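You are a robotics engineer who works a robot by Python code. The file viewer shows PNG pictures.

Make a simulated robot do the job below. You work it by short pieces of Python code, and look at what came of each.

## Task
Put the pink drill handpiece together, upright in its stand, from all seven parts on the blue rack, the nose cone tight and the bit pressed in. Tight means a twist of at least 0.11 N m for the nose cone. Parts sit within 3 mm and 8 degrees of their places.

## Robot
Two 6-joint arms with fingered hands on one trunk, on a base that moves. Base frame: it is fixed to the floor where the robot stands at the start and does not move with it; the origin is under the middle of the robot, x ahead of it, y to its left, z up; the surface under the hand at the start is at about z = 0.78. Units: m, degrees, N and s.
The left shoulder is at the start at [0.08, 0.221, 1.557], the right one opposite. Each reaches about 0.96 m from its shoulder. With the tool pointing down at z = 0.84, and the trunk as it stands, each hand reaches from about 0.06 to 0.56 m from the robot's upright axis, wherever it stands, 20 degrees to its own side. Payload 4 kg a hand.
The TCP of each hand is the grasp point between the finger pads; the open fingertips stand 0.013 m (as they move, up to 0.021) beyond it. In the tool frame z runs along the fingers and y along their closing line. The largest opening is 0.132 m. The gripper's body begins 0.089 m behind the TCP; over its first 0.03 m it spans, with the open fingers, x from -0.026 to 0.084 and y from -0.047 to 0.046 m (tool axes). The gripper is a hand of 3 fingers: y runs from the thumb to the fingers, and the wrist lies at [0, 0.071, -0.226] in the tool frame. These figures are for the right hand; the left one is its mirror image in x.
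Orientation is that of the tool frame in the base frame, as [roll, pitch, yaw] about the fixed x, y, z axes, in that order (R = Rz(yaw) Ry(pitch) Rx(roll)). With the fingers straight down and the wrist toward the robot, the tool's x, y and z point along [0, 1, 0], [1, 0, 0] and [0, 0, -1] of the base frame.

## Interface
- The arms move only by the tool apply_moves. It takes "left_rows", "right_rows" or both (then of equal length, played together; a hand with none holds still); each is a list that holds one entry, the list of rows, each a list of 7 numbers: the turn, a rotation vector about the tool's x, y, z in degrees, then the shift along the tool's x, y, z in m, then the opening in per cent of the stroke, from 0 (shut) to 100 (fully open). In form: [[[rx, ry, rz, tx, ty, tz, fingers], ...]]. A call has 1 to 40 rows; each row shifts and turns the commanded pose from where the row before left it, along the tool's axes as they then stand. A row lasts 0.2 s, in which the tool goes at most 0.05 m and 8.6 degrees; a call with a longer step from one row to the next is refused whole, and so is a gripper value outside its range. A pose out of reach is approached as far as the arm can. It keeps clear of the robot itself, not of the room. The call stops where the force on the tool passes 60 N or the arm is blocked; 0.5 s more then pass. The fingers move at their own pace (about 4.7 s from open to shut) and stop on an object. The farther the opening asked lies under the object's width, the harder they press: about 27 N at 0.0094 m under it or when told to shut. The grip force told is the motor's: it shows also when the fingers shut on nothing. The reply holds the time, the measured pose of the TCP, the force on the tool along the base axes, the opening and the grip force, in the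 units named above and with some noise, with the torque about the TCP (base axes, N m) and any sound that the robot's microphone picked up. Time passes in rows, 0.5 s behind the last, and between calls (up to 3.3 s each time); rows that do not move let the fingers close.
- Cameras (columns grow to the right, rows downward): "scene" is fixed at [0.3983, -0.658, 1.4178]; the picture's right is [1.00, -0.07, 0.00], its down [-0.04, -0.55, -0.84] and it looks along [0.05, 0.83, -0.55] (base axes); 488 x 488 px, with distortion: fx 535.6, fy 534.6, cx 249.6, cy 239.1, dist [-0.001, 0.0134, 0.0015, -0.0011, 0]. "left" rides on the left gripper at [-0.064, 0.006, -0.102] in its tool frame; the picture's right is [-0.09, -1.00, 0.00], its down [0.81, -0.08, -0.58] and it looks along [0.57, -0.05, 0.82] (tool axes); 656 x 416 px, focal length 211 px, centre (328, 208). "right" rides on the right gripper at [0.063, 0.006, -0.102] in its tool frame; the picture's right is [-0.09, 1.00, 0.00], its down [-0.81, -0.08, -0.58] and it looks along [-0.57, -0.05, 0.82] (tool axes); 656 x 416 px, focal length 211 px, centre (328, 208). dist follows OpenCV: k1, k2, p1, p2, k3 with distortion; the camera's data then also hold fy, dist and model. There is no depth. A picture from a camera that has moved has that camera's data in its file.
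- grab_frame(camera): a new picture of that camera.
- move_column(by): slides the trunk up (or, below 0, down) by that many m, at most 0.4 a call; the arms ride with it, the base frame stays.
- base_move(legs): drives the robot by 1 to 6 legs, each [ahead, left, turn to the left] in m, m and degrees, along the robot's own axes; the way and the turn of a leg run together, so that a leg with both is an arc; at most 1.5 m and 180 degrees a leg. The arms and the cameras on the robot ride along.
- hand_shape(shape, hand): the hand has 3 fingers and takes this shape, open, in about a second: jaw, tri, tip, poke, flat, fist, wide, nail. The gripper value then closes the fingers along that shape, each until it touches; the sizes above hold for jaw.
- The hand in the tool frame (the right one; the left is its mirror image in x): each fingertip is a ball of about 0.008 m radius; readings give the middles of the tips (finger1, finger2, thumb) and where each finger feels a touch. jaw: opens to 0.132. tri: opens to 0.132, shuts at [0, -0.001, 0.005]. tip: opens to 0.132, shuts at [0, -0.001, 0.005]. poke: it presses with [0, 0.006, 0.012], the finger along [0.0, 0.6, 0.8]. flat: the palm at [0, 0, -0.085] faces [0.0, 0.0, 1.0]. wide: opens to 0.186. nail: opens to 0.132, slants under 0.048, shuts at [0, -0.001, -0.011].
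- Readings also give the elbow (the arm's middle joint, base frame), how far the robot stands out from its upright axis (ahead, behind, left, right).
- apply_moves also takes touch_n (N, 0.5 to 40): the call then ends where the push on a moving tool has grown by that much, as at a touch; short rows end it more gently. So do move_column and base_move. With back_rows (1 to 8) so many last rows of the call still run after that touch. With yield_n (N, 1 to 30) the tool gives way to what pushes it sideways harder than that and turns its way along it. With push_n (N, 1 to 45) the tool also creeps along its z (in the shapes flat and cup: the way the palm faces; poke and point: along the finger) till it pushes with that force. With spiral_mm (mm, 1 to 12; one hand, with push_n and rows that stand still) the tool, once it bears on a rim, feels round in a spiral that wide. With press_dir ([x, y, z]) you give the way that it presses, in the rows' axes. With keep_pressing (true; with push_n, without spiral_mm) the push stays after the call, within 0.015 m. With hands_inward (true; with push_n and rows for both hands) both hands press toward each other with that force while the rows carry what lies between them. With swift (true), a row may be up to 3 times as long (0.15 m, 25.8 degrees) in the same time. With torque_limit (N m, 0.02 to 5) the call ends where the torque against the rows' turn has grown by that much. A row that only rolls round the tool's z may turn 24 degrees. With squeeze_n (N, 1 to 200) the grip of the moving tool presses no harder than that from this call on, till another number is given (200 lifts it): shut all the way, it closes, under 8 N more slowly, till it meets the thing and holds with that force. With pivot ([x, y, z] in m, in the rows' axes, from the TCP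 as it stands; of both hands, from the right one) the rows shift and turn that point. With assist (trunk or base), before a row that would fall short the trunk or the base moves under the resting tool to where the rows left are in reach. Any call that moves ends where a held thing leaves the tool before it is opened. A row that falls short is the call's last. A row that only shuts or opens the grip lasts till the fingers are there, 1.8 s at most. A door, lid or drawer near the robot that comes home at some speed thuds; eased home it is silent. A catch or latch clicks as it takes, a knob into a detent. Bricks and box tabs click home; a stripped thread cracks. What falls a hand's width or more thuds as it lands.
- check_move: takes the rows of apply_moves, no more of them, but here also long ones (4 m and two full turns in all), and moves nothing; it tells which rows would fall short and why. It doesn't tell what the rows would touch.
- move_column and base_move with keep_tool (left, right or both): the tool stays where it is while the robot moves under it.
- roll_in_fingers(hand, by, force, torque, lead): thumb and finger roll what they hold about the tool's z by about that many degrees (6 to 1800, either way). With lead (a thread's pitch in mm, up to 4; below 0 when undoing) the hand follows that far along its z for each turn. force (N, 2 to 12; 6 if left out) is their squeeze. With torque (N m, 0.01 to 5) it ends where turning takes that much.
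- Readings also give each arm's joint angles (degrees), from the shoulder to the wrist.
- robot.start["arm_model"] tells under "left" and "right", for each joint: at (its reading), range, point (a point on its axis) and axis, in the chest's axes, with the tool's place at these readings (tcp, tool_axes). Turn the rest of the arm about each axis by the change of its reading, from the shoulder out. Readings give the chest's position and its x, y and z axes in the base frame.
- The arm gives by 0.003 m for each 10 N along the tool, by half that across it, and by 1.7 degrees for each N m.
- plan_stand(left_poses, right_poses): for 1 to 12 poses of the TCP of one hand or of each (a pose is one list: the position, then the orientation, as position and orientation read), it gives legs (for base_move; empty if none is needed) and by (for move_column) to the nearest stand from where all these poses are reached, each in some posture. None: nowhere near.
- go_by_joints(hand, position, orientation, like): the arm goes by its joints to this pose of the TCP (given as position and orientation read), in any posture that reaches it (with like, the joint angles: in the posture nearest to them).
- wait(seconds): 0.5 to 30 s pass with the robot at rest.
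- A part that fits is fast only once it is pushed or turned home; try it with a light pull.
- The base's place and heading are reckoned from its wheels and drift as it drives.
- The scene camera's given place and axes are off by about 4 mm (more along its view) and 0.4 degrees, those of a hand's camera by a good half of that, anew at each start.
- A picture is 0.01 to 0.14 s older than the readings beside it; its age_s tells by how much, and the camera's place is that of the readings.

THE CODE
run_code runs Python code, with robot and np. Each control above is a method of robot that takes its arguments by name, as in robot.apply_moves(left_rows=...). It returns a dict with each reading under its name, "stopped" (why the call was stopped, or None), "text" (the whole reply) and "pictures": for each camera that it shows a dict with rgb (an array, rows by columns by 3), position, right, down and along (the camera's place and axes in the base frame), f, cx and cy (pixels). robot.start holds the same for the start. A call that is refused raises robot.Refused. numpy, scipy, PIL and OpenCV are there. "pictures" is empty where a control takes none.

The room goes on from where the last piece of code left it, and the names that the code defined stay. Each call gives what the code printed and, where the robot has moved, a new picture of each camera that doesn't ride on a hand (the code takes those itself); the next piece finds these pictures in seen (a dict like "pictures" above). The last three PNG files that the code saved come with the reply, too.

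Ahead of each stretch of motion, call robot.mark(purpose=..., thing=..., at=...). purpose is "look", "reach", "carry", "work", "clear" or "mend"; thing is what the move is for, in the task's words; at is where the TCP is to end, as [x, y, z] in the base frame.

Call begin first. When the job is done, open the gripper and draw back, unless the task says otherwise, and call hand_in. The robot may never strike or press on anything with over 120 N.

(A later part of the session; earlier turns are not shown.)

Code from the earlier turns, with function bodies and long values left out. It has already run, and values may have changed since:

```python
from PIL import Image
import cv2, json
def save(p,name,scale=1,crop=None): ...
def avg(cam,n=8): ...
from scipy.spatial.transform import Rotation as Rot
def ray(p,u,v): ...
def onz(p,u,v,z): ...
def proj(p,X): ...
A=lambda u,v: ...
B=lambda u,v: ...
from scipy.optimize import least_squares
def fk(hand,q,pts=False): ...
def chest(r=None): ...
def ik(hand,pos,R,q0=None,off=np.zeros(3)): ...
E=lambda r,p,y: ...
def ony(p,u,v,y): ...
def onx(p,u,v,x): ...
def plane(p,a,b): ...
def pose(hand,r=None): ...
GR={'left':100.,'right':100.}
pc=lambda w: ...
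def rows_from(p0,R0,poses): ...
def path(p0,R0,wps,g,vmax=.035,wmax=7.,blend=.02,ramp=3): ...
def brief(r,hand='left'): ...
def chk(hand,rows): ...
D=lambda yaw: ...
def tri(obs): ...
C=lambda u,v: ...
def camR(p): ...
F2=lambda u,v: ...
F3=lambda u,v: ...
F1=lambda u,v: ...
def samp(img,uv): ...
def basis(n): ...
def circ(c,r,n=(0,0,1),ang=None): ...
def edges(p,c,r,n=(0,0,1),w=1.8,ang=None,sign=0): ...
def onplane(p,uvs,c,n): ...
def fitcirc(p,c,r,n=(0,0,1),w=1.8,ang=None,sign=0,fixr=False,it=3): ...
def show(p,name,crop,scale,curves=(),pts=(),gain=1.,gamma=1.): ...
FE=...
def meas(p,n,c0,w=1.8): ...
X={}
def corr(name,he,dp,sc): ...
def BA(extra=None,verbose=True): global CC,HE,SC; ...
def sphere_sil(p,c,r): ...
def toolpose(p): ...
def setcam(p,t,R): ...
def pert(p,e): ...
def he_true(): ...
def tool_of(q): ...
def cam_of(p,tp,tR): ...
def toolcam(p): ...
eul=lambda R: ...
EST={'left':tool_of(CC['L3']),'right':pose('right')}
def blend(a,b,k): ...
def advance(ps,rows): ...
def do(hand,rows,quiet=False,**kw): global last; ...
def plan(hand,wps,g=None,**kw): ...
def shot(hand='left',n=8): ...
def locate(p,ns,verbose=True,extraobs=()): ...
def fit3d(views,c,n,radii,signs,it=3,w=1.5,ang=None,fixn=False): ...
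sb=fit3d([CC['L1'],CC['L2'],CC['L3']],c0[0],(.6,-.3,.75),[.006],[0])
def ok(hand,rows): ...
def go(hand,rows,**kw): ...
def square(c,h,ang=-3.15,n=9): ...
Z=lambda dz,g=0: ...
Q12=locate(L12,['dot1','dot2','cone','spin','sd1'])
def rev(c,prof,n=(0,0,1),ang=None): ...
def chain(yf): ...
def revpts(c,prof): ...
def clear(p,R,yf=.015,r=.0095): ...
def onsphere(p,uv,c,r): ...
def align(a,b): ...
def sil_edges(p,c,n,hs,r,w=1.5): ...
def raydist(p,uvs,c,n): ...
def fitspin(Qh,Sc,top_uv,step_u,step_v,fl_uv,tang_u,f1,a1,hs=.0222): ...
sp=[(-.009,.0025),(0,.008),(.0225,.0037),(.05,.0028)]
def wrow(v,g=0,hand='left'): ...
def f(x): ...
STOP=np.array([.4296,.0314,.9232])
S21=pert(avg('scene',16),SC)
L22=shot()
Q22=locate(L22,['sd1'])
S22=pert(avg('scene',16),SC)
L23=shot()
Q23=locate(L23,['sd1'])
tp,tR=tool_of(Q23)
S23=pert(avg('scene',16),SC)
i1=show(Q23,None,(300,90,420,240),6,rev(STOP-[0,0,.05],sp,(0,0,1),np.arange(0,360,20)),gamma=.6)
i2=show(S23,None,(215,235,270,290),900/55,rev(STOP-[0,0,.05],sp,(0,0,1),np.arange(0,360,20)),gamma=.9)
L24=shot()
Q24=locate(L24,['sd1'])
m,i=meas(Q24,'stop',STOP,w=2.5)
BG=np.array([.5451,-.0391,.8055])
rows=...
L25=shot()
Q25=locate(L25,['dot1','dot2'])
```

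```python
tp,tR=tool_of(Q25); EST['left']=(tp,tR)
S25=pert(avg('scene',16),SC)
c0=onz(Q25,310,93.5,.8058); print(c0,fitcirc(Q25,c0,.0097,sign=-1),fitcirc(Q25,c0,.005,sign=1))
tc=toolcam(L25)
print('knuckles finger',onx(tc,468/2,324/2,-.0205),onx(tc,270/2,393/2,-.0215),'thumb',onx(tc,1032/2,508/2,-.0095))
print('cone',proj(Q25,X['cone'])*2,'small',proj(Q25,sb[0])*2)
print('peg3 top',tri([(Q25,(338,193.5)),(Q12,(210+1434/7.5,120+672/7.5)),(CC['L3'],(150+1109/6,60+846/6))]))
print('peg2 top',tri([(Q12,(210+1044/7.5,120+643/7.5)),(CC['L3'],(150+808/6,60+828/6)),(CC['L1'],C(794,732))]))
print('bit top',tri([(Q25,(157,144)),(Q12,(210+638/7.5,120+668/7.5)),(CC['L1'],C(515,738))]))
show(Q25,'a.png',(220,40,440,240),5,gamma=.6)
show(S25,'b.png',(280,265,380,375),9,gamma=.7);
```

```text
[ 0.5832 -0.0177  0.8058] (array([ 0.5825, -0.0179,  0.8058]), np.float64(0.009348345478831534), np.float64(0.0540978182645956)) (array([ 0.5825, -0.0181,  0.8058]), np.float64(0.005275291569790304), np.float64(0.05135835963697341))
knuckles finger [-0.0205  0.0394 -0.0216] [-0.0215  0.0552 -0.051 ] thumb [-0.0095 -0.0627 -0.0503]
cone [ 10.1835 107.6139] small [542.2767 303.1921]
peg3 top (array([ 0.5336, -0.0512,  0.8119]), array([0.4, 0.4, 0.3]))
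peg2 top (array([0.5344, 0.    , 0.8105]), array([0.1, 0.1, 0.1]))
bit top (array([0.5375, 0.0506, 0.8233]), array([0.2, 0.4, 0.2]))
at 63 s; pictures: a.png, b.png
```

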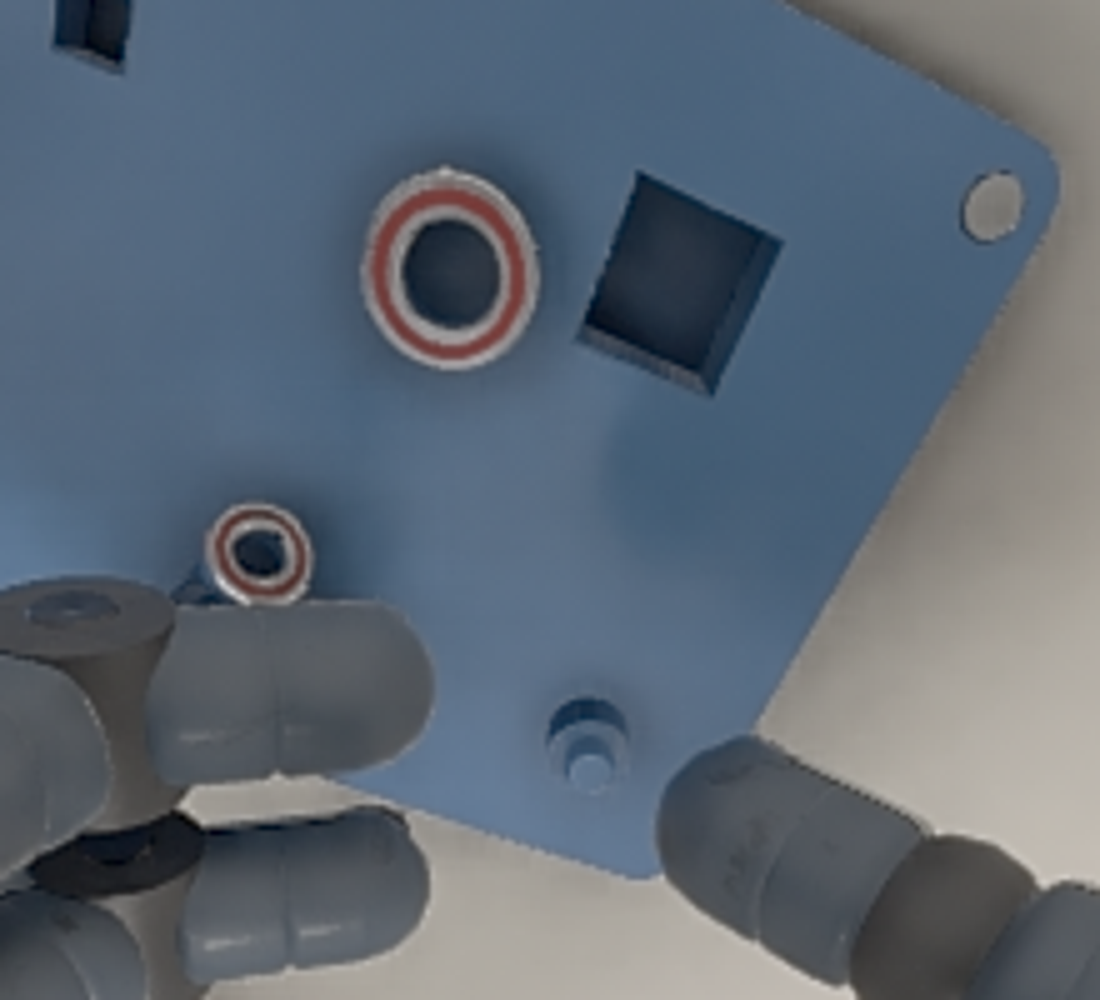

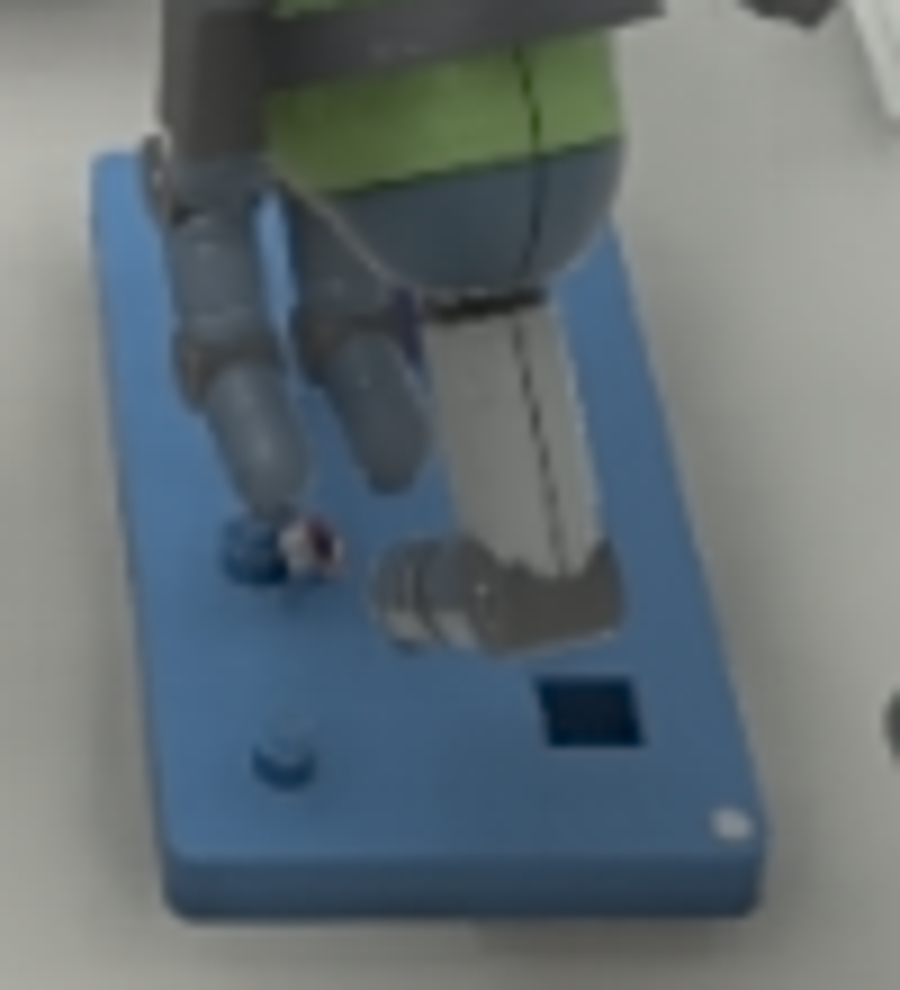

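```python
print('thumb nail corner',[onx(tc,220+745/5,40+735/5,x) for x in(-.004,-.005,-.006)],'far nail',[onx(tc,220+408/5,40+813/5,x) for x in(.007,.008)])
BG=np.array([.5825,-.018,.8058])
Rb=D(190)@Rot.from_euler('x',-2.3,degrees=True).as_matrix()
print([(Rb@np.array(t))[2] for t in([0,.0163,-.0107],[0,-.0173,-.0122])])
bT=np.array([0,.0016,-.006])
tg=BG-Rb@bT; print(tg)
robot.mark(purpose='reach',thing='large bearing',at=tg.tolist())
rows=plan('left',[(tg+[-.003,-.002,.024],Rb),(tg+[0,0,.011],Rb)],g=13,vmax=.015,blend=.01,ramp=2)
r=go('left',rows)
L26=shot(); Q26=locate(L26,['dot1','dot2']); tp,tR=tool_of(Q26)
b=fit3d([Q25,Q26],BG,(0,0,1),[.0053],[1],fixn=True,w=2); print(b,tR.T@(b[0]-tp))
show(Q26,'a.png',(240,110,420,250),7,gamma=.6);
```

```text
thumb nail corner [array([-0.004 , -0.021 , -0.0023]), array([-0.005 , -0.0205, -0.0041]), array([-0.006 , -0.02  , -0.0059])] far nail [array([ 0.007 ,  0.0139, -0.0058]), array([ 0.008 ,  0.0141, -0.0043])]
[np.float64(0.011345528246005297), np.float64(0.011495891609582956)]
[ 0.5827 -0.0193  0.7997]
t 64.6 stop: None | pos [0.5826, -0.0188, 0.8103] ori [177.8, -0.1, -170.1] F [0.0, 0.0, -0.7] M [-0.02, 0.0, 0.0] open 0.0164 grip 0.1
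   meas-pred mm [-0.1  0.5 -0.4] tips [[-0.0122, 0.0157, -0.0096], [0.0124, 0.0162, -0.01], [-0.0003, -0.0165, -0.0119]]
locate [ 0.48  0.34 -0.23 -0.02 -0.02  0.2 ] [('dot1', array([ 0.01, -0.02]), [(5.95, 0.04)]), ('dot2', array([0.  , 0.04]), [(6.27, 0.2)])]
  tool [ 0.5824 -0.0196  0.8115] [ 177.9    -0.11 -170.24]
(array([ 0.5822, -0.018 ,  0.8038]), array([ 0., -0.,  1.]), array([0.0053]), np.float64(0.06708385286127377)) [-0.0001  0.0014  0.0077]
at 65 s; pictures: scene, a.png
```

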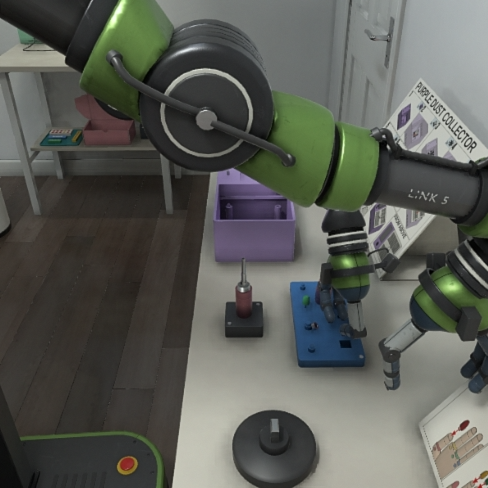

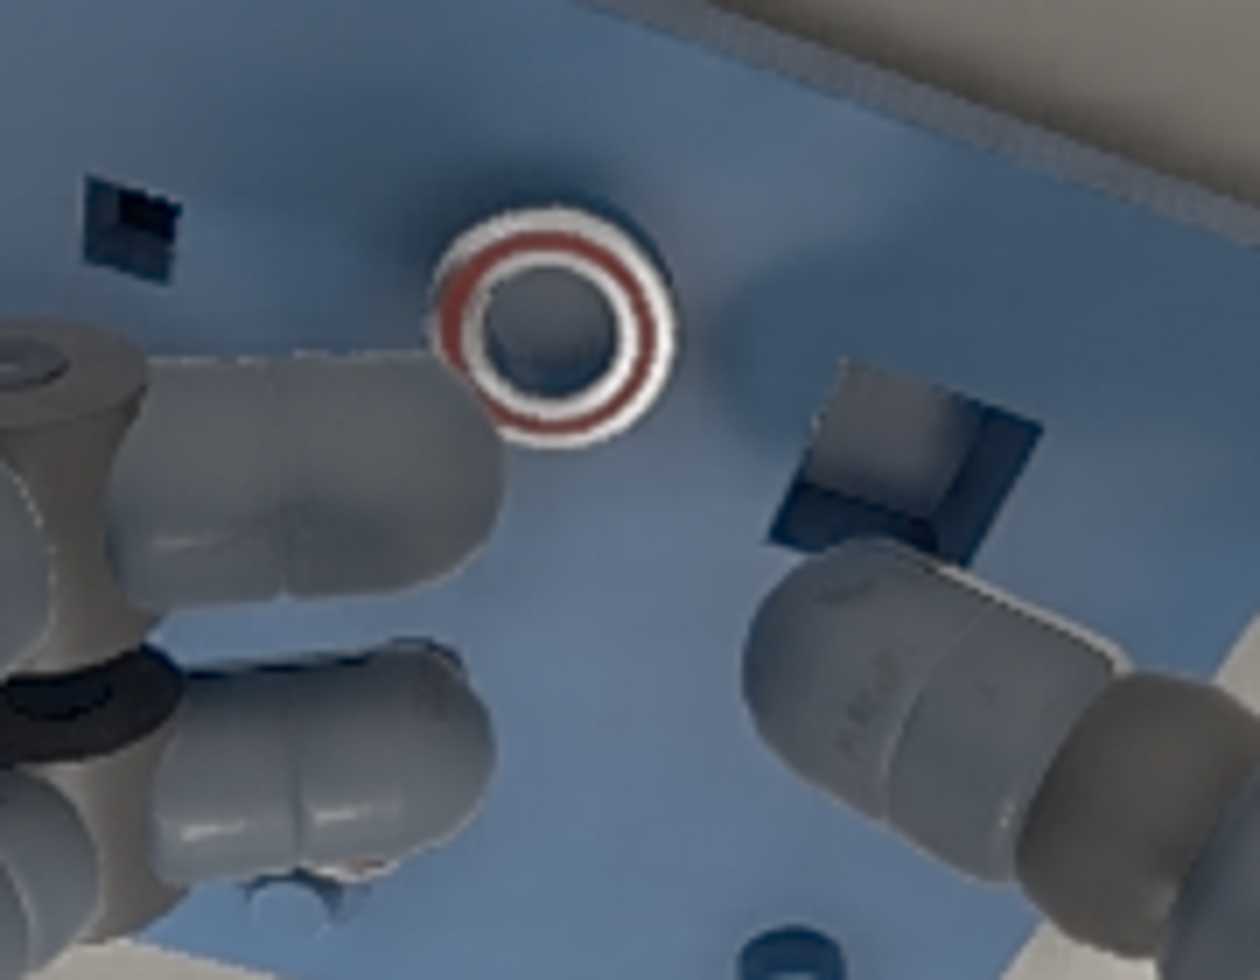

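```python
EST['left']=(tp,tR)
r=go('left',[wrow((.0002,0,-.003),13),wrow((.0002,0,-.003),13)]+[wrow((0,0,-.002),13)]*2+[wrow((0,0,-.0012),13)]*7,touch_n=2.5)
L27=shot(); Q27=locate(L27,['dot1','dot2']); tp,tR=tool_of(Q27)
for z in (.8045,.8052,.806):
    b=fitcirc(Q27,(BG[0],BG[1],z),.0093,sign=-1,ang=np.arange(-150,0,7.5)); b2=fitcirc(Q27,(BG[0],BG[1],z),.0053,sign=1,ang=np.arange(-200,0,7.5)); print(b,b2,tR.T@(b2[0]-tp))
show(Q27,'a.png',(240,110,420,250),7,gamma=.6);
```

```text
t 66.7 stop: stopped in row 8 (left hand): the force on the tool changed by as much as was asked; the commanded pose now lies on the row's line, as far along as the tool got | pos [0.5829, -0.0192, 0.7979] ori [177.8, -0.1, -170.1] F [-0.6, 0.4, 2.2] M [0.01, -0.02, 0.01] open 0.0162 grip 0.0
   meas-pred mm [0.1 0.4 4.8] tips [[-0.0125, 0.0158, -0.0101], [0.0124, 0.0162, -0.01], [-0.0003, -0.0165, -0.0119]]
   > left_touch: [[-0.0101, 0.0117, -0.0028], -, -]
   > stopped in row 8 (left hand): the force on the tool changed by as much as was asked; the commanded pose now lies on the row's line, as far along as the tool got
locate [ 0.5   0.52 -0.63 -0.02 -0.    0.08] [('dot1', array([-0.  , -0.01]), [(6.01, 0.03)]), ('dot2', array([0.01, 0.02]), [(6.2, 0.15)])]
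  tool [ 0.5832 -0.0193  0.799 ] [ 177.86   -0.15 -170.17]
(array([ 0.5851, -0.0203,  0.8045]), np.float64(0.007532816627601501), np.float64(0.2923750989944933)) (array([ 0.5829, -0.0166,  0.8045]), np.float64(0.006136038405202421), np.float64(0.19599861578831895)) [-0.0002  0.0029 -0.0053]
(array([ 0.5844, -0.0199,  0.8052]), np.float64(0.007907693083470278), np.float64(0.16328554870762188)) (array([ 0.5833, -0.0167,  0.8052]), np.float64(0.00604007028098627), np.float64(0.11926765881965934)) [-0.0006  0.0028 -0.0061]
(array([ 0.5852, -0.0201,  0.806 ]), np.float64(0.007648486480142188), np.float64(0.07857648816179506)) (array([ 0.5837, -0.017 ,  0.806 ]), np.float64(0.00579459651083829), np.float64(0.11004394093620427)) [-0.001   0.0025 -0.0069]
at 67 s; pictures: scene, a.png
```

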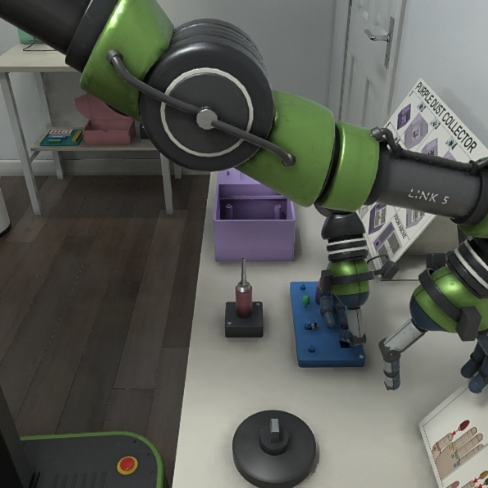

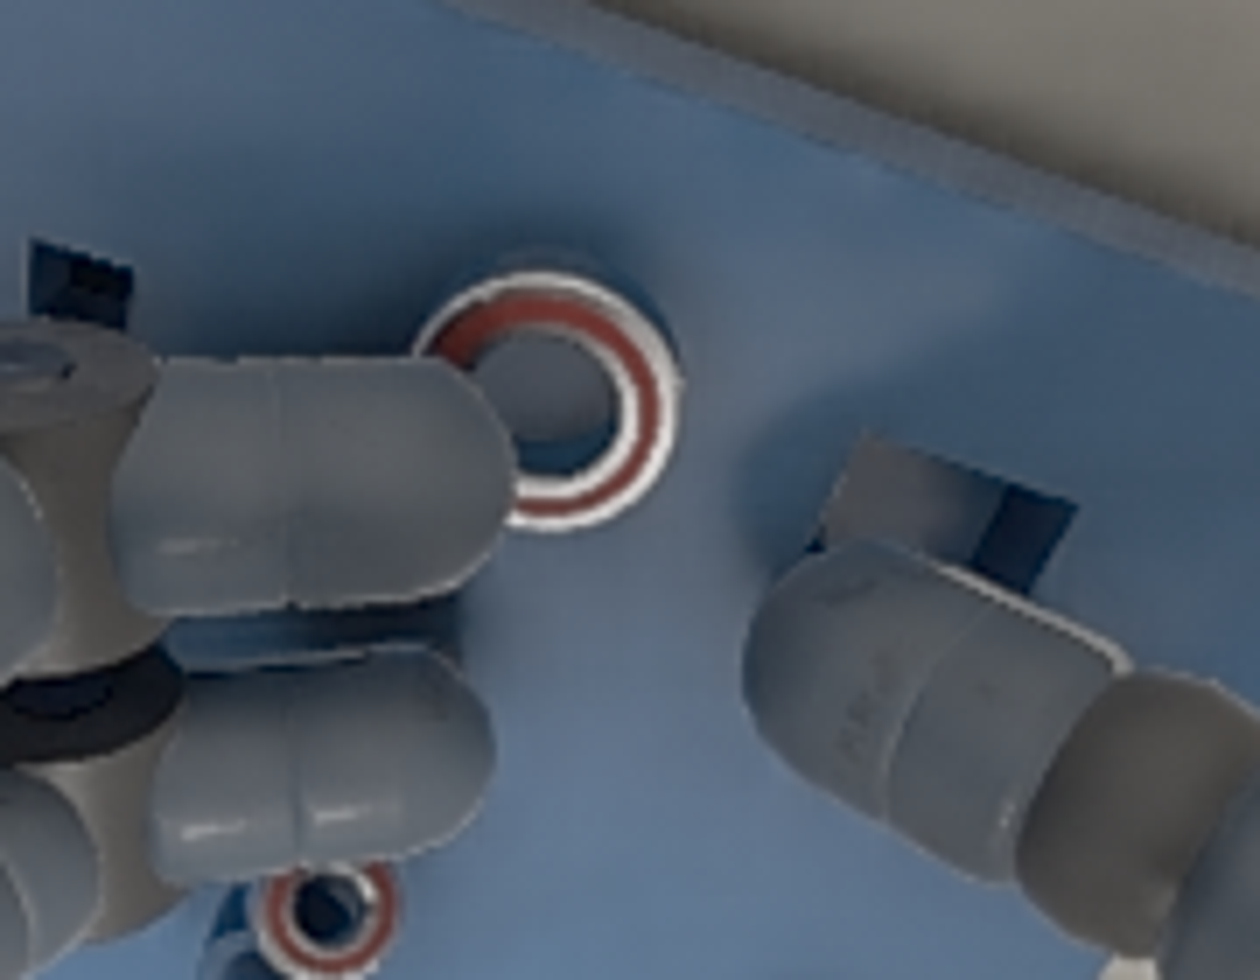

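```python
for Q,uv in((Q25,(310,93.5)),(Q26,(318.6,156.9)),(Q27,(318,167.3))):
    c0=onz(Q,*uv,.8055); b=fitcirc(Q,c0,.0093,sign=-1,ang=np.arange(-170,40,7.5)); print(c0,b, tR.T@(b[0]-tp))
print('socket corners',onz(Q25,220+640/5,40+172/5,.7997),onz(Q26,240+845/7,110+357/7,.7997),onz(Q27,240+867/7,110+432/7,.7997))
print('touch',tp+tR@np.array([-0.0101, 0.0117, -0.0028]))
print('small',onz(Q27,240+330/7,110+910/7,.808),onz(Q25,220+259/5,40+554/5,.808))
S27=pert(avg('scene',16),SC)
ims=[show(s_,None,(295,300,370,370),6,gamma=.7) for s_ in(S21,S23,S25,S27)]
Image.fromarray(np.hstack(ims)).save('b.png'); save(L27,'a.png',2)
```

```text
[ 0.5832 -0.0177  0.8055] (array([ 0.5825, -0.0179,  0.8055]), np.float64(0.009371915577596868), np.float64(0.046869381050036144)) [ 0.0004  0.0018 -0.0064]
[ 0.5956 -0.0103  0.8055] (array([ 0.595 , -0.0101,  0.8055]), np.float64(0.009433632649063484), np.float64(0.06378857745059732)) [-0.0132  0.0073 -0.0062]
[ 0.5963 -0.0107  0.8055] (array([ 0.5957, -0.0103,  0.8055]), np.float64(0.009529938599653858), np.float64(0.09239189167428376)) [-0.0139  0.007  -0.0062]
socket corners [ 0.5974 -0.034   0.7997] [ 0.5975 -0.0335  0.7997] [ 0.5979 -0.0339  0.7997]
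touch [ 0.5911 -0.0062  0.8023]
small [ 0.5467 -0.0039  0.808 ] [ 0.5467 -0.0045  0.808 ]
at 67 s; pictures: b.png, a.png
```

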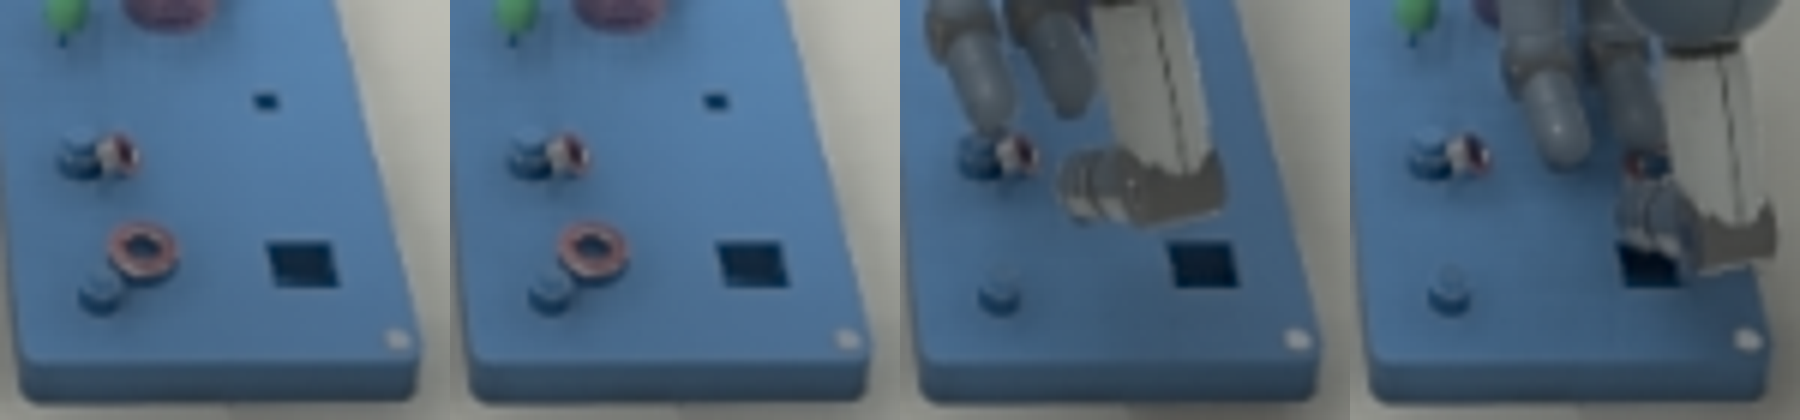

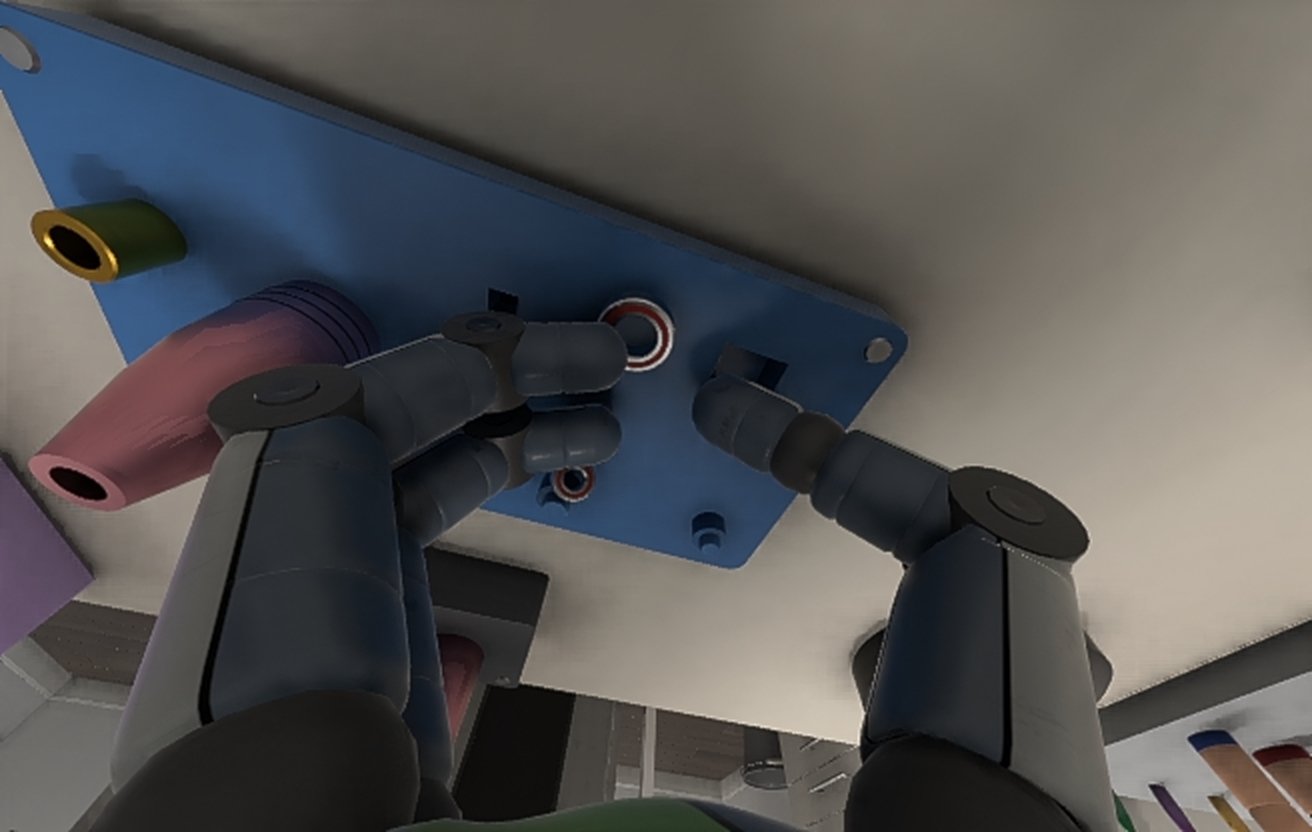

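```python
BG=np.array([.5956,-.0103,.8055]); EST['left']=(tp-[0,0,.0007],tR)
tg=BG-Rb@bT
robot.mark(purpose='mend',thing='large bearing, at the place it slid to',at=(tg-[0,0,.003]).tolist())
rows=plan('left',[(tp+[0,0,.008],Rb),(tg+[0,0,.008],Rb),(tg+[0,0,.005],Rb)],g=15,vmax=.008,blend=.004,ramp=1)
rows[0][6]=13
r=go('left',rows)
L28=shot(); Q28=locate(L28,['dot1','dot2']); tp,tR=tool_of(Q28)
b=fitcirc(Q28,BG,.0093,sign=-1,ang=np.arange(-170,20,7.5),w=3); print(b,tR.T@(b[0]-tp))
show(Q28,'a.png',(240,110,420,250),7,[circ(b[0],b[1])],gamma=.6);
```

```text
t 68.2 stop: None | pos [0.5962, -0.0114, 0.8047] ori [177.3, 0.0, -170.2] F [0.9, 0.0, 0.7] M [-0.01, -0.02, -0.02] open 0.0201 grip 0.1
   meas-pred mm [0.4 0.2 0.3] tips [[-0.0122, 0.0195, -0.0099], [0.0113, 0.0179, -0.0101], [0.0004, -0.0187, -0.0124]]
locate [-0.31  0.37 -0.12 -0.02 -0.05  0.06] [('dot1', array([-0.  , -0.01]), [(5.93, 0.04)]), ('dot2', array([-0.01,  0.02]), [(6.25, 0.12)])]
  tool [ 0.5955 -0.011   0.8052] [ 177.5    -0.05 -170.14]
(array([ 0.5954, -0.01  ,  0.8055]), np.float64(0.009340922614366785), np.float64(0.05961781642020144)) [-0.0001  0.0011 -0.0002]
at 68 s; pictures: scene, a.png
```

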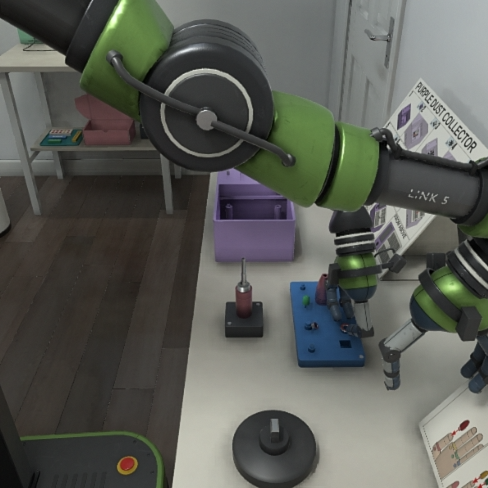

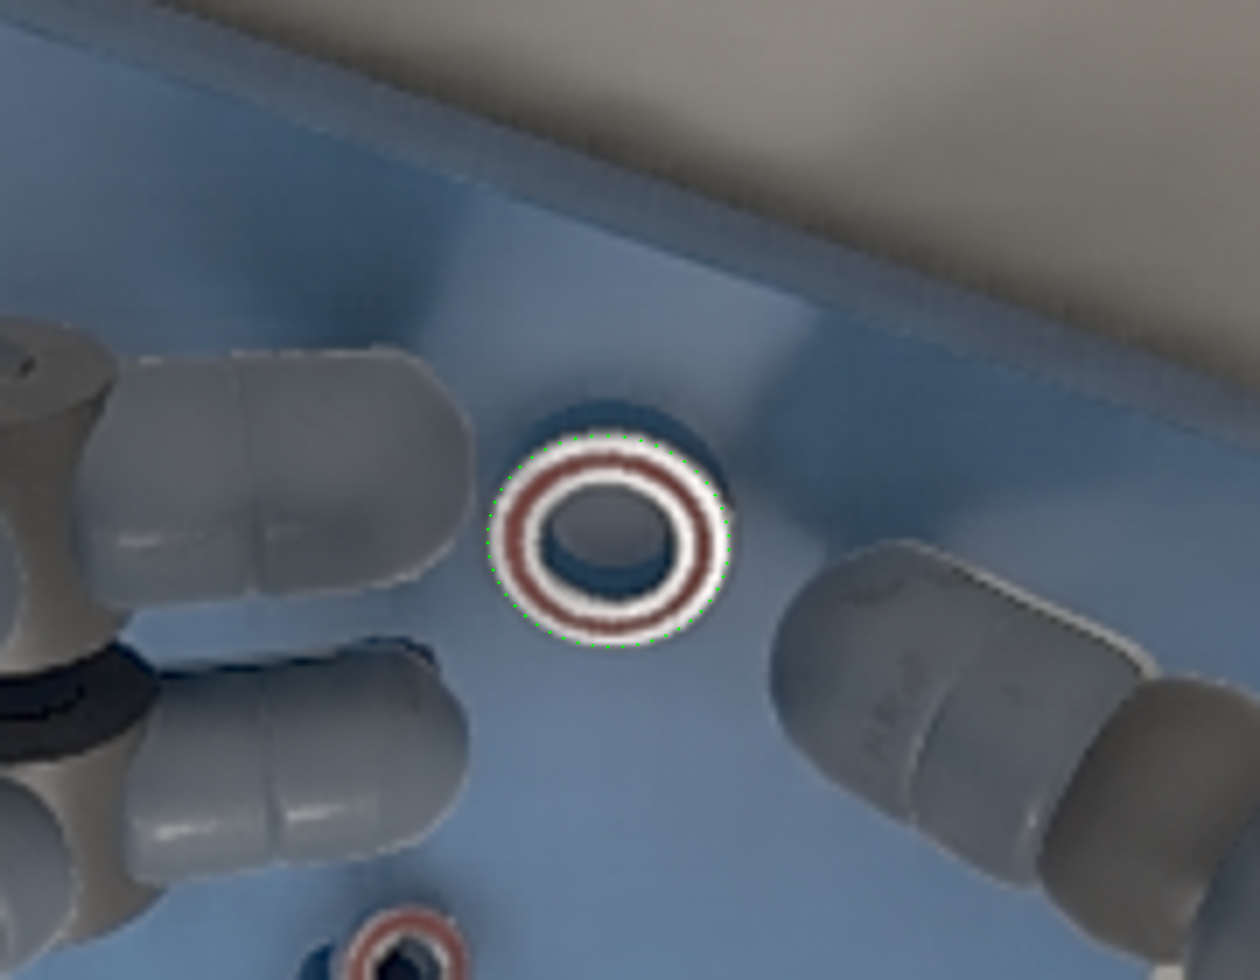

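```python
EST['left']=(tp,tR); BG=b[0]
robot.mark(purpose='reach',thing='large bearing',at=[.5955,-.0115,.796])
r=go('left',[wrow((0,-.0003,-.003),15),wrow((0,-.0003,-.0025),15)]+[wrow((0,0,-.0012),15)]*8,touch_n=3)
L29=shot(); Q29=locate(L29,['dot1','dot2']); tp,tR=tool_of(Q29)
b=fitcirc(Q29,BG,.0093,sign=-1,ang=np.arange(-170,20,7.5),w=3); print(b,tR.T@(b[0]-tp))
show(Q29,'a.png',(240,110,420,250),7,[circ(b[0],b[1])],gamma=.6);
```

```text
t 70.3 stop: stopped in row 8 (left hand): the force on the tool changed by as much as was asked; the commanded pose now lies on the row's line, as far along as the tool got | pos [0.5963, -0.0139, 0.7963] ori [177.4, 0.0, -170.1] F [-0.2, -0.7, 1.8] M [-0.01, -0.02, 0.02] open 0.0193 grip 0.1
   meas-pred mm [ 0.8 -2.3  6.2] tips [[-0.0122, 0.0195, -0.0099], [0.0113, 0.0179, -0.0101], [0.0004, -0.0187, -0.0124]]
   > left_touch: [-, -, [0.0, -0.0172, -0.0004]]
   > stopped in row 8 (left hand): the force on the tool changed by as much as was asked; the commanded pose now lies on the row's line, as far along as the tool got
locate [-0.73  0.16 -0.22 -0.01 -0.11  0.13] [('dot1', array([ 0.  , -0.02]), [(5.94, 0.04)]), ('dot2', array([-0.02,  0.03]), [(6.49, 0.23)])]
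  tool [ 0.5956 -0.0126  0.7961] [ 177.39   -0.04 -170.28]
(array([ 0.5953, -0.0102,  0.8055]), np.float64(0.009395409080019191), np.float64(0.05963612221263988)) [-0.0001  0.0028 -0.0092]
at 70 s; pictures: scene, a.png
```

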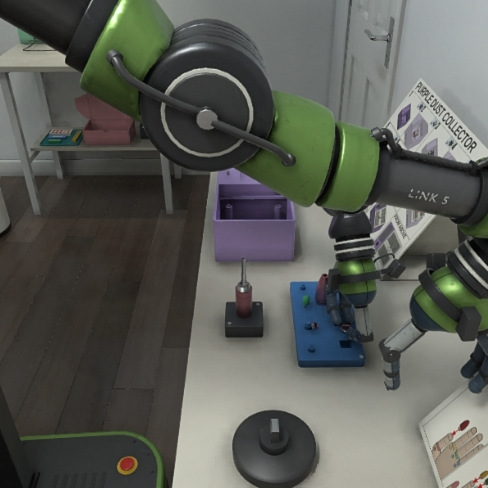

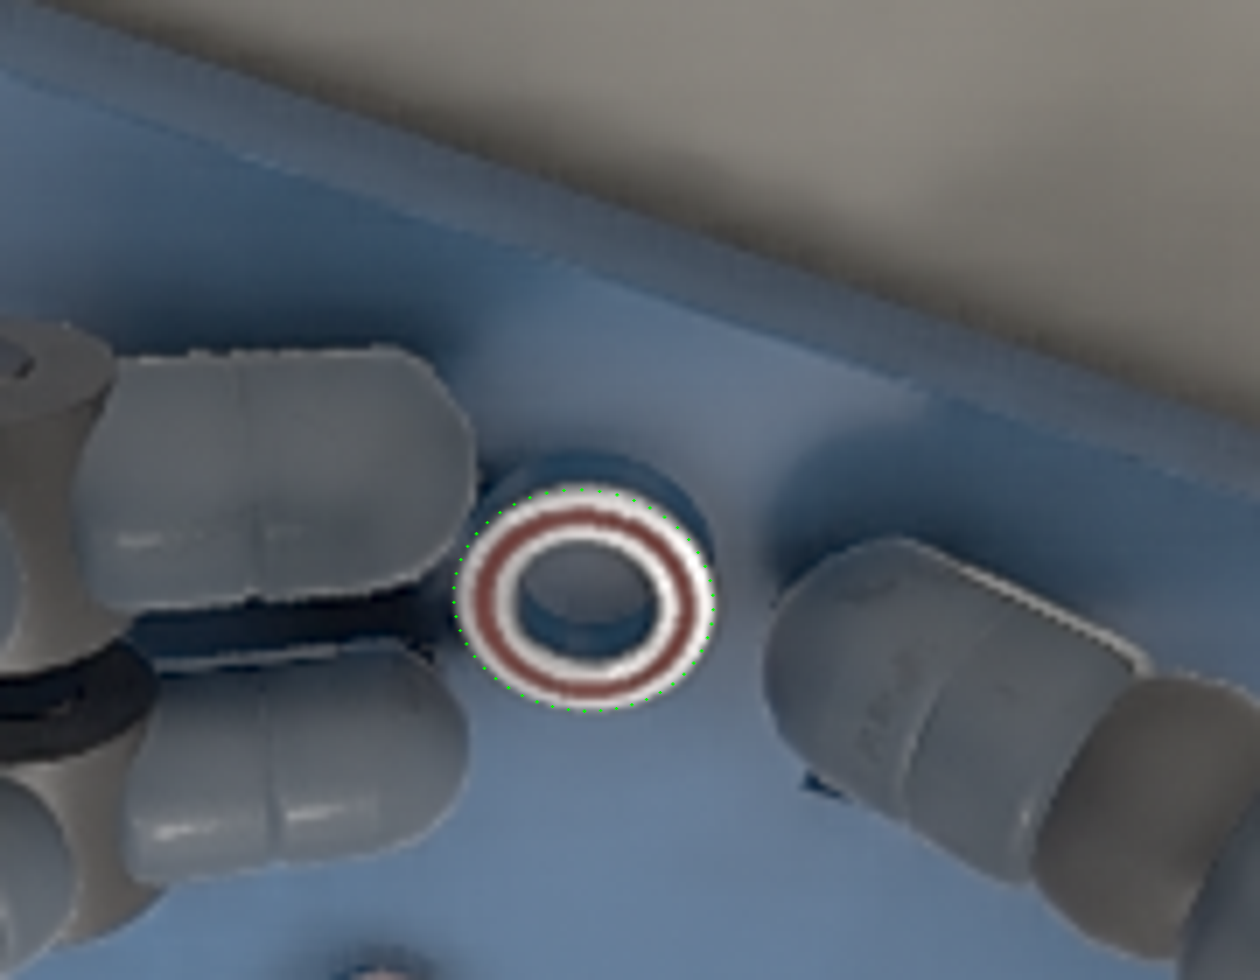

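```python
EST['left']=(tp,tR)
r=go('left',[[2.2,0,0,0,.0005,.0006,15],Z(0,0),Z(0,0),Z(0,0)],squeeze_n=5,push_n=3)
L30=shot(); Q30=locate(L30,['dot1','dot2']); tp,tR=tool_of(Q30)
b=fitcirc(Q30,BG,.0053,sign=1,w=3); print(b,tR.T@(b[0]-tp))
show(Q30,'a.png',(260,140,400,240),9,[circ(b[0],b[1])],gamma=.6);
```

```text
t 72.1 stop: None | pos [0.5963, -0.0124, 0.7954] ori [179.5, 0.0, -170.3] F [-0.7, 0.6, 3.1] M [0.0, -0.01, 0.0] open 0.0093 grip 5.0
   meas-pred mm [ 0.8 -0.3 -0.2] tips [[-0.0119, 0.0136, -0.0113], [0.012, 0.0122, -0.0107], [0.0004, -0.0126, -0.012]]
   > left_mean force: [-0.03, 0.53, 2.35]
   > left_touch: [[-0.0069, 0.0072, -0.0039], [0.0068, 0.0075, -0.0044], [0.0007, -0.0063, -0.008]]
   > right_mean force: [-0.21, 0.02, 0.15]
locate [-0.3  -0.28  0.17  0.02 -0.02 -0.05] [('dot1', array([-0.  ,  0.01]), [(5.94, 0.04)]), ('dot2', array([-0.  , -0.02]), [(6.46, 0.15)])]
  tool [ 0.5958 -0.012   0.7947] [ 179.5    -0.01 -170.24]
(array([ 0.5958, -0.0104,  0.8055]), np.float64(0.005461538783837118), np.float64(0.06221819433484263)) [-0.0003  0.0017 -0.0107]
at 72 s; pictures: scene, a.png
```

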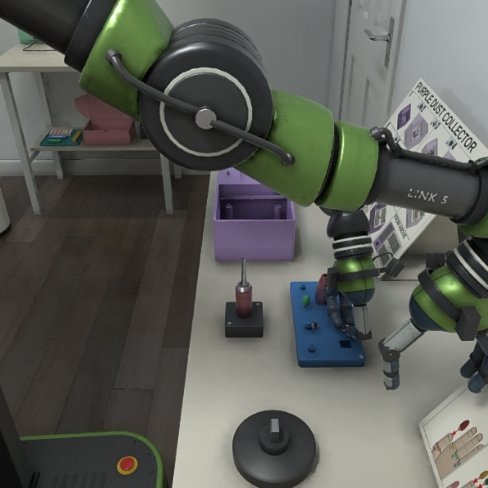

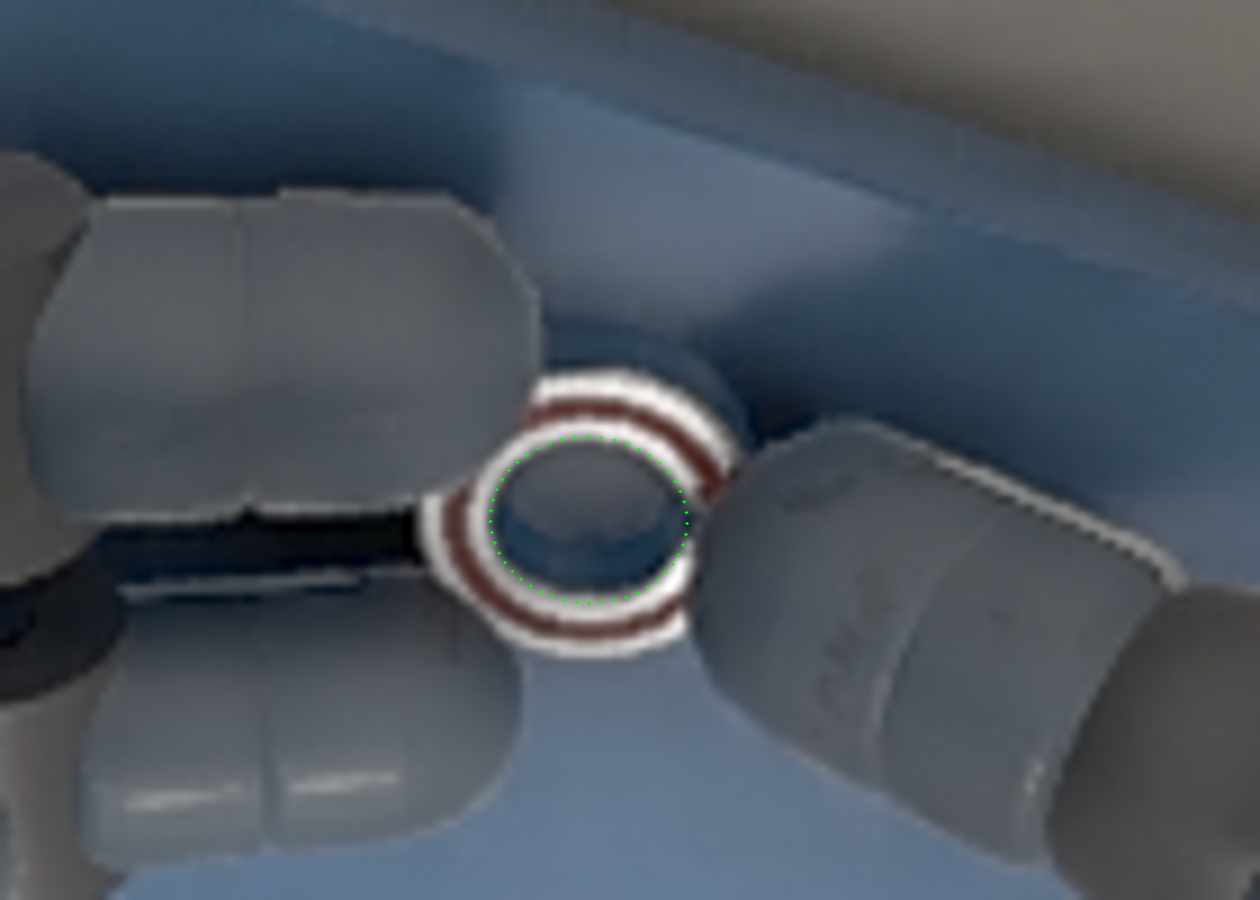

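```python
EST['left']=(tp-[0,0,.0008],tR)
robot.mark(purpose='carry',thing='large bearing, onto the spindle',at=[.4293,.030,.869])
r=go('left',[wrow((0,0,.002)),wrow((0,0,.004)),wrow((0,0,.004))])
L31=shot(); Q31=locate(L31,['dot1','dot2']); tp,tR=tool_of(Q31)
show(Q31,'a.png',(260,140,400,240),9,gamma=.6);
```

```text
t 73.2 stop: None | pos [0.5959, -0.013, 0.8042] ori [179.5, 0.0, -170.3] F [0.3, 0.0, 0.0] M [0.0, -0.03, -0.02] open 0.0068 grip 5.2
   meas-pred mm [ 0.1 -1.   0.3] tips [[-0.0124, 0.0118, -0.0108], [0.011, 0.0104, -0.0115], [-0.0003, -0.0102, -0.0135]]
   > left_touch: [[-0.0072, 0.0056, -0.0043], [0.0073, 0.006, -0.0041], [0.0014, -0.0092, -0.0025]]
locate [-0.2   0.26  0.6  -0.03 -0.01  0.03] [('dot1', array([ 0.01, -0.  ]), [(5.97, 0.05)]), ('dot2', array([-0.01,  0.01]), [(6.33, 0.17)])]
  tool [ 0.5948 -0.0121  0.8037] [ 179.56   -0.04 -170.25]
at 73 s; pictures: scene, a.png
```

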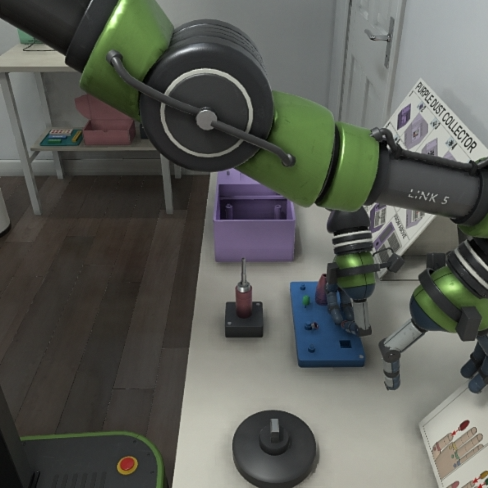

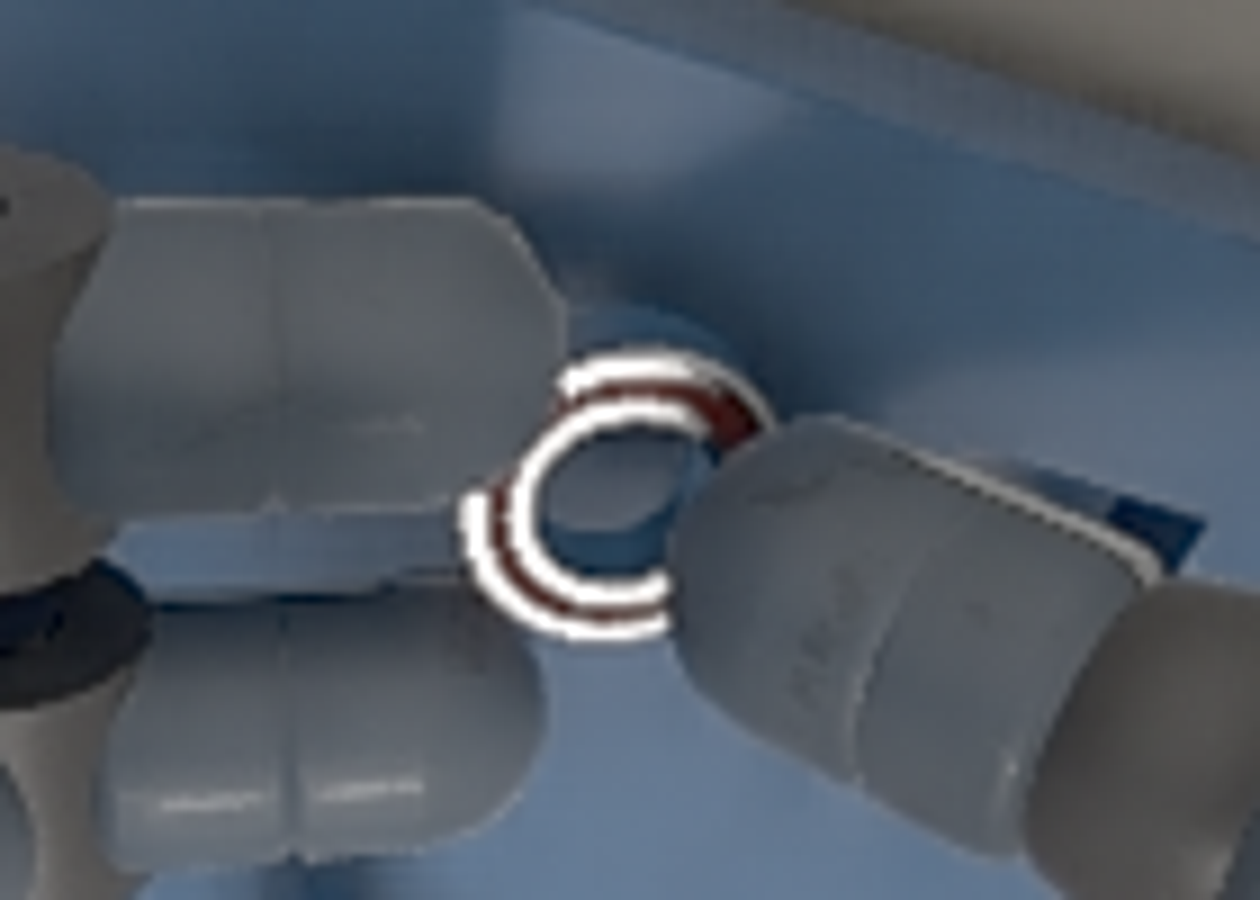

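```python
# ring radii from the flat, unoccluded view
b0=fitcirc(Q28,BG,.0093,sign=-1)
RB=[fitcirc(Q28,b0[0],r,sign=s,w=1.)[1] for r,s in((.0093,-1),(.008,1),(.0067,-1),(.0053,1))]; print(RB)
def occl(tc,uvs,tips,r=.0082,dz=-.002):
    """pixels hidden by the near finger or thumb tip"""
    o=np.zeros(len(uvs),bool)
    for t in tips:
        t=np.array(t)+[0,0,dz]; s=np.sign(t[1])
        for k in np.linspace(0,1,6):
            c=t+k*np.array([0,s*.02,-.011])
            for i,uv in enumerate(uvs):
                a,d=ray(tc,*uv); o[i]|=np.linalg.norm(np.cross(c-a,d))<r
    return o
def fitring(p,c,n,radii,signs,polys=(),it=5,w=2.,prior=None):
    c=np.array(c,float); n=np.array(n,float)/np.linalg.norm(n); ang=np.arange(0,360,5)
    for i in range(it):
        ed=[]
        for r,s in zip(radii,signs):
            e,m=edges(p,c,r,n,w if i==0 else 1.,ang,s); keep=m>0
            for pl in polys: keep&=np.array([cv2.pointPolygonTest(np.array(pl,np.float32),(float(u),float(v)),True)<-1.0 for u,v in e])
            ed.append((r,e[keep],m[keep]))
        a,b,_=basis(n)
        def f(x):
            cc=c+x[:3]/1000; nn=n+a*x[3]+b*x[4]; nn/=np.linalg.norm(nn)
            r_=[np.sqrt(np.clip(m/np.median(m),0,1.3))*(np.linalg.norm(onplane(p,e,cc,nn)-cc,axis=1)-r)*1e4 for r,e,m in ed if len(e)]
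            if prior: r_.append(prior(cc,nn))
            return np.concatenate(r_)
        s=least_squares(f,np.zeros(5),loss='soft_l1',f_scale=1.5)
        c=c+s.x[:3]/1000; n=n+a*s.x[3]+b*s.x[4]; n/=np.linalg.norm(n)
    print('ring',c,n,'tilt',np.degrees(np.arccos(abs(n[2]))).round(1),'res',np.median(np.abs(s.fun)).round(2),'sd',np.sqrt(np.diag(np.linalg.inv(s.jac.T@s.jac))))
    return c,n
tc=toolcam(L31); G=lambda pts,o=(260,140),k=9:[(o[0]+u/k,o[1]+v/k) for u,v in pts]
polys=[G([(300,190),(480,200),(570,310),(560,385),(520,460),(440,505),(300,515)]),G([(830,415),(760,435),(690,490),(665,560),(675,650),(760,750),(1000,800),(1000,480)])]
c0=onz(tc,260+622/9,140+497/9,-.0085)
cB,nB=fitring(tc,c0,(0,-.25,-1),RB,[-1,1,-1,1],polys)
S31=pert(avg('scene',16),SC)
show(tc,'a.png',(290,160,370,230),12,[circ(cB,r,nB) for r in RB]+[circ(cB-nB*.0055,RB[0],nB)]+[sphere_sil(tc,np.array(t)+[0,0,-.002],.008) for t in L31['tips']],gamma=.6)
for t in L31['tips']:
    d=np.array(t)+[0,0,-.002]-cB; print('along',d@nB,'off',np.linalg.norm(d-nB*(d@nB)))
```

```text
[np.float64(0.009272223971301426), np.float64(0.008091063267895418), np.float64(0.006683168281303334), np.float64(0.005453255617117101)]
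ring [-0.0014 -0.0004 -0.0104] [-0.0133 -0.2095 -0.9777] tilt 12.1 res 0.59 sd [0.2708 0.0156 0.4354 0.0084 0.0084]
along -2.852422889131066e-05 off 0.01663316460852861
along 0.0006369234686926584 off 0.016716060152733383
along 0.007058830040961745 off 0.00857436345582505
at 73 s; pictures: a.png
```

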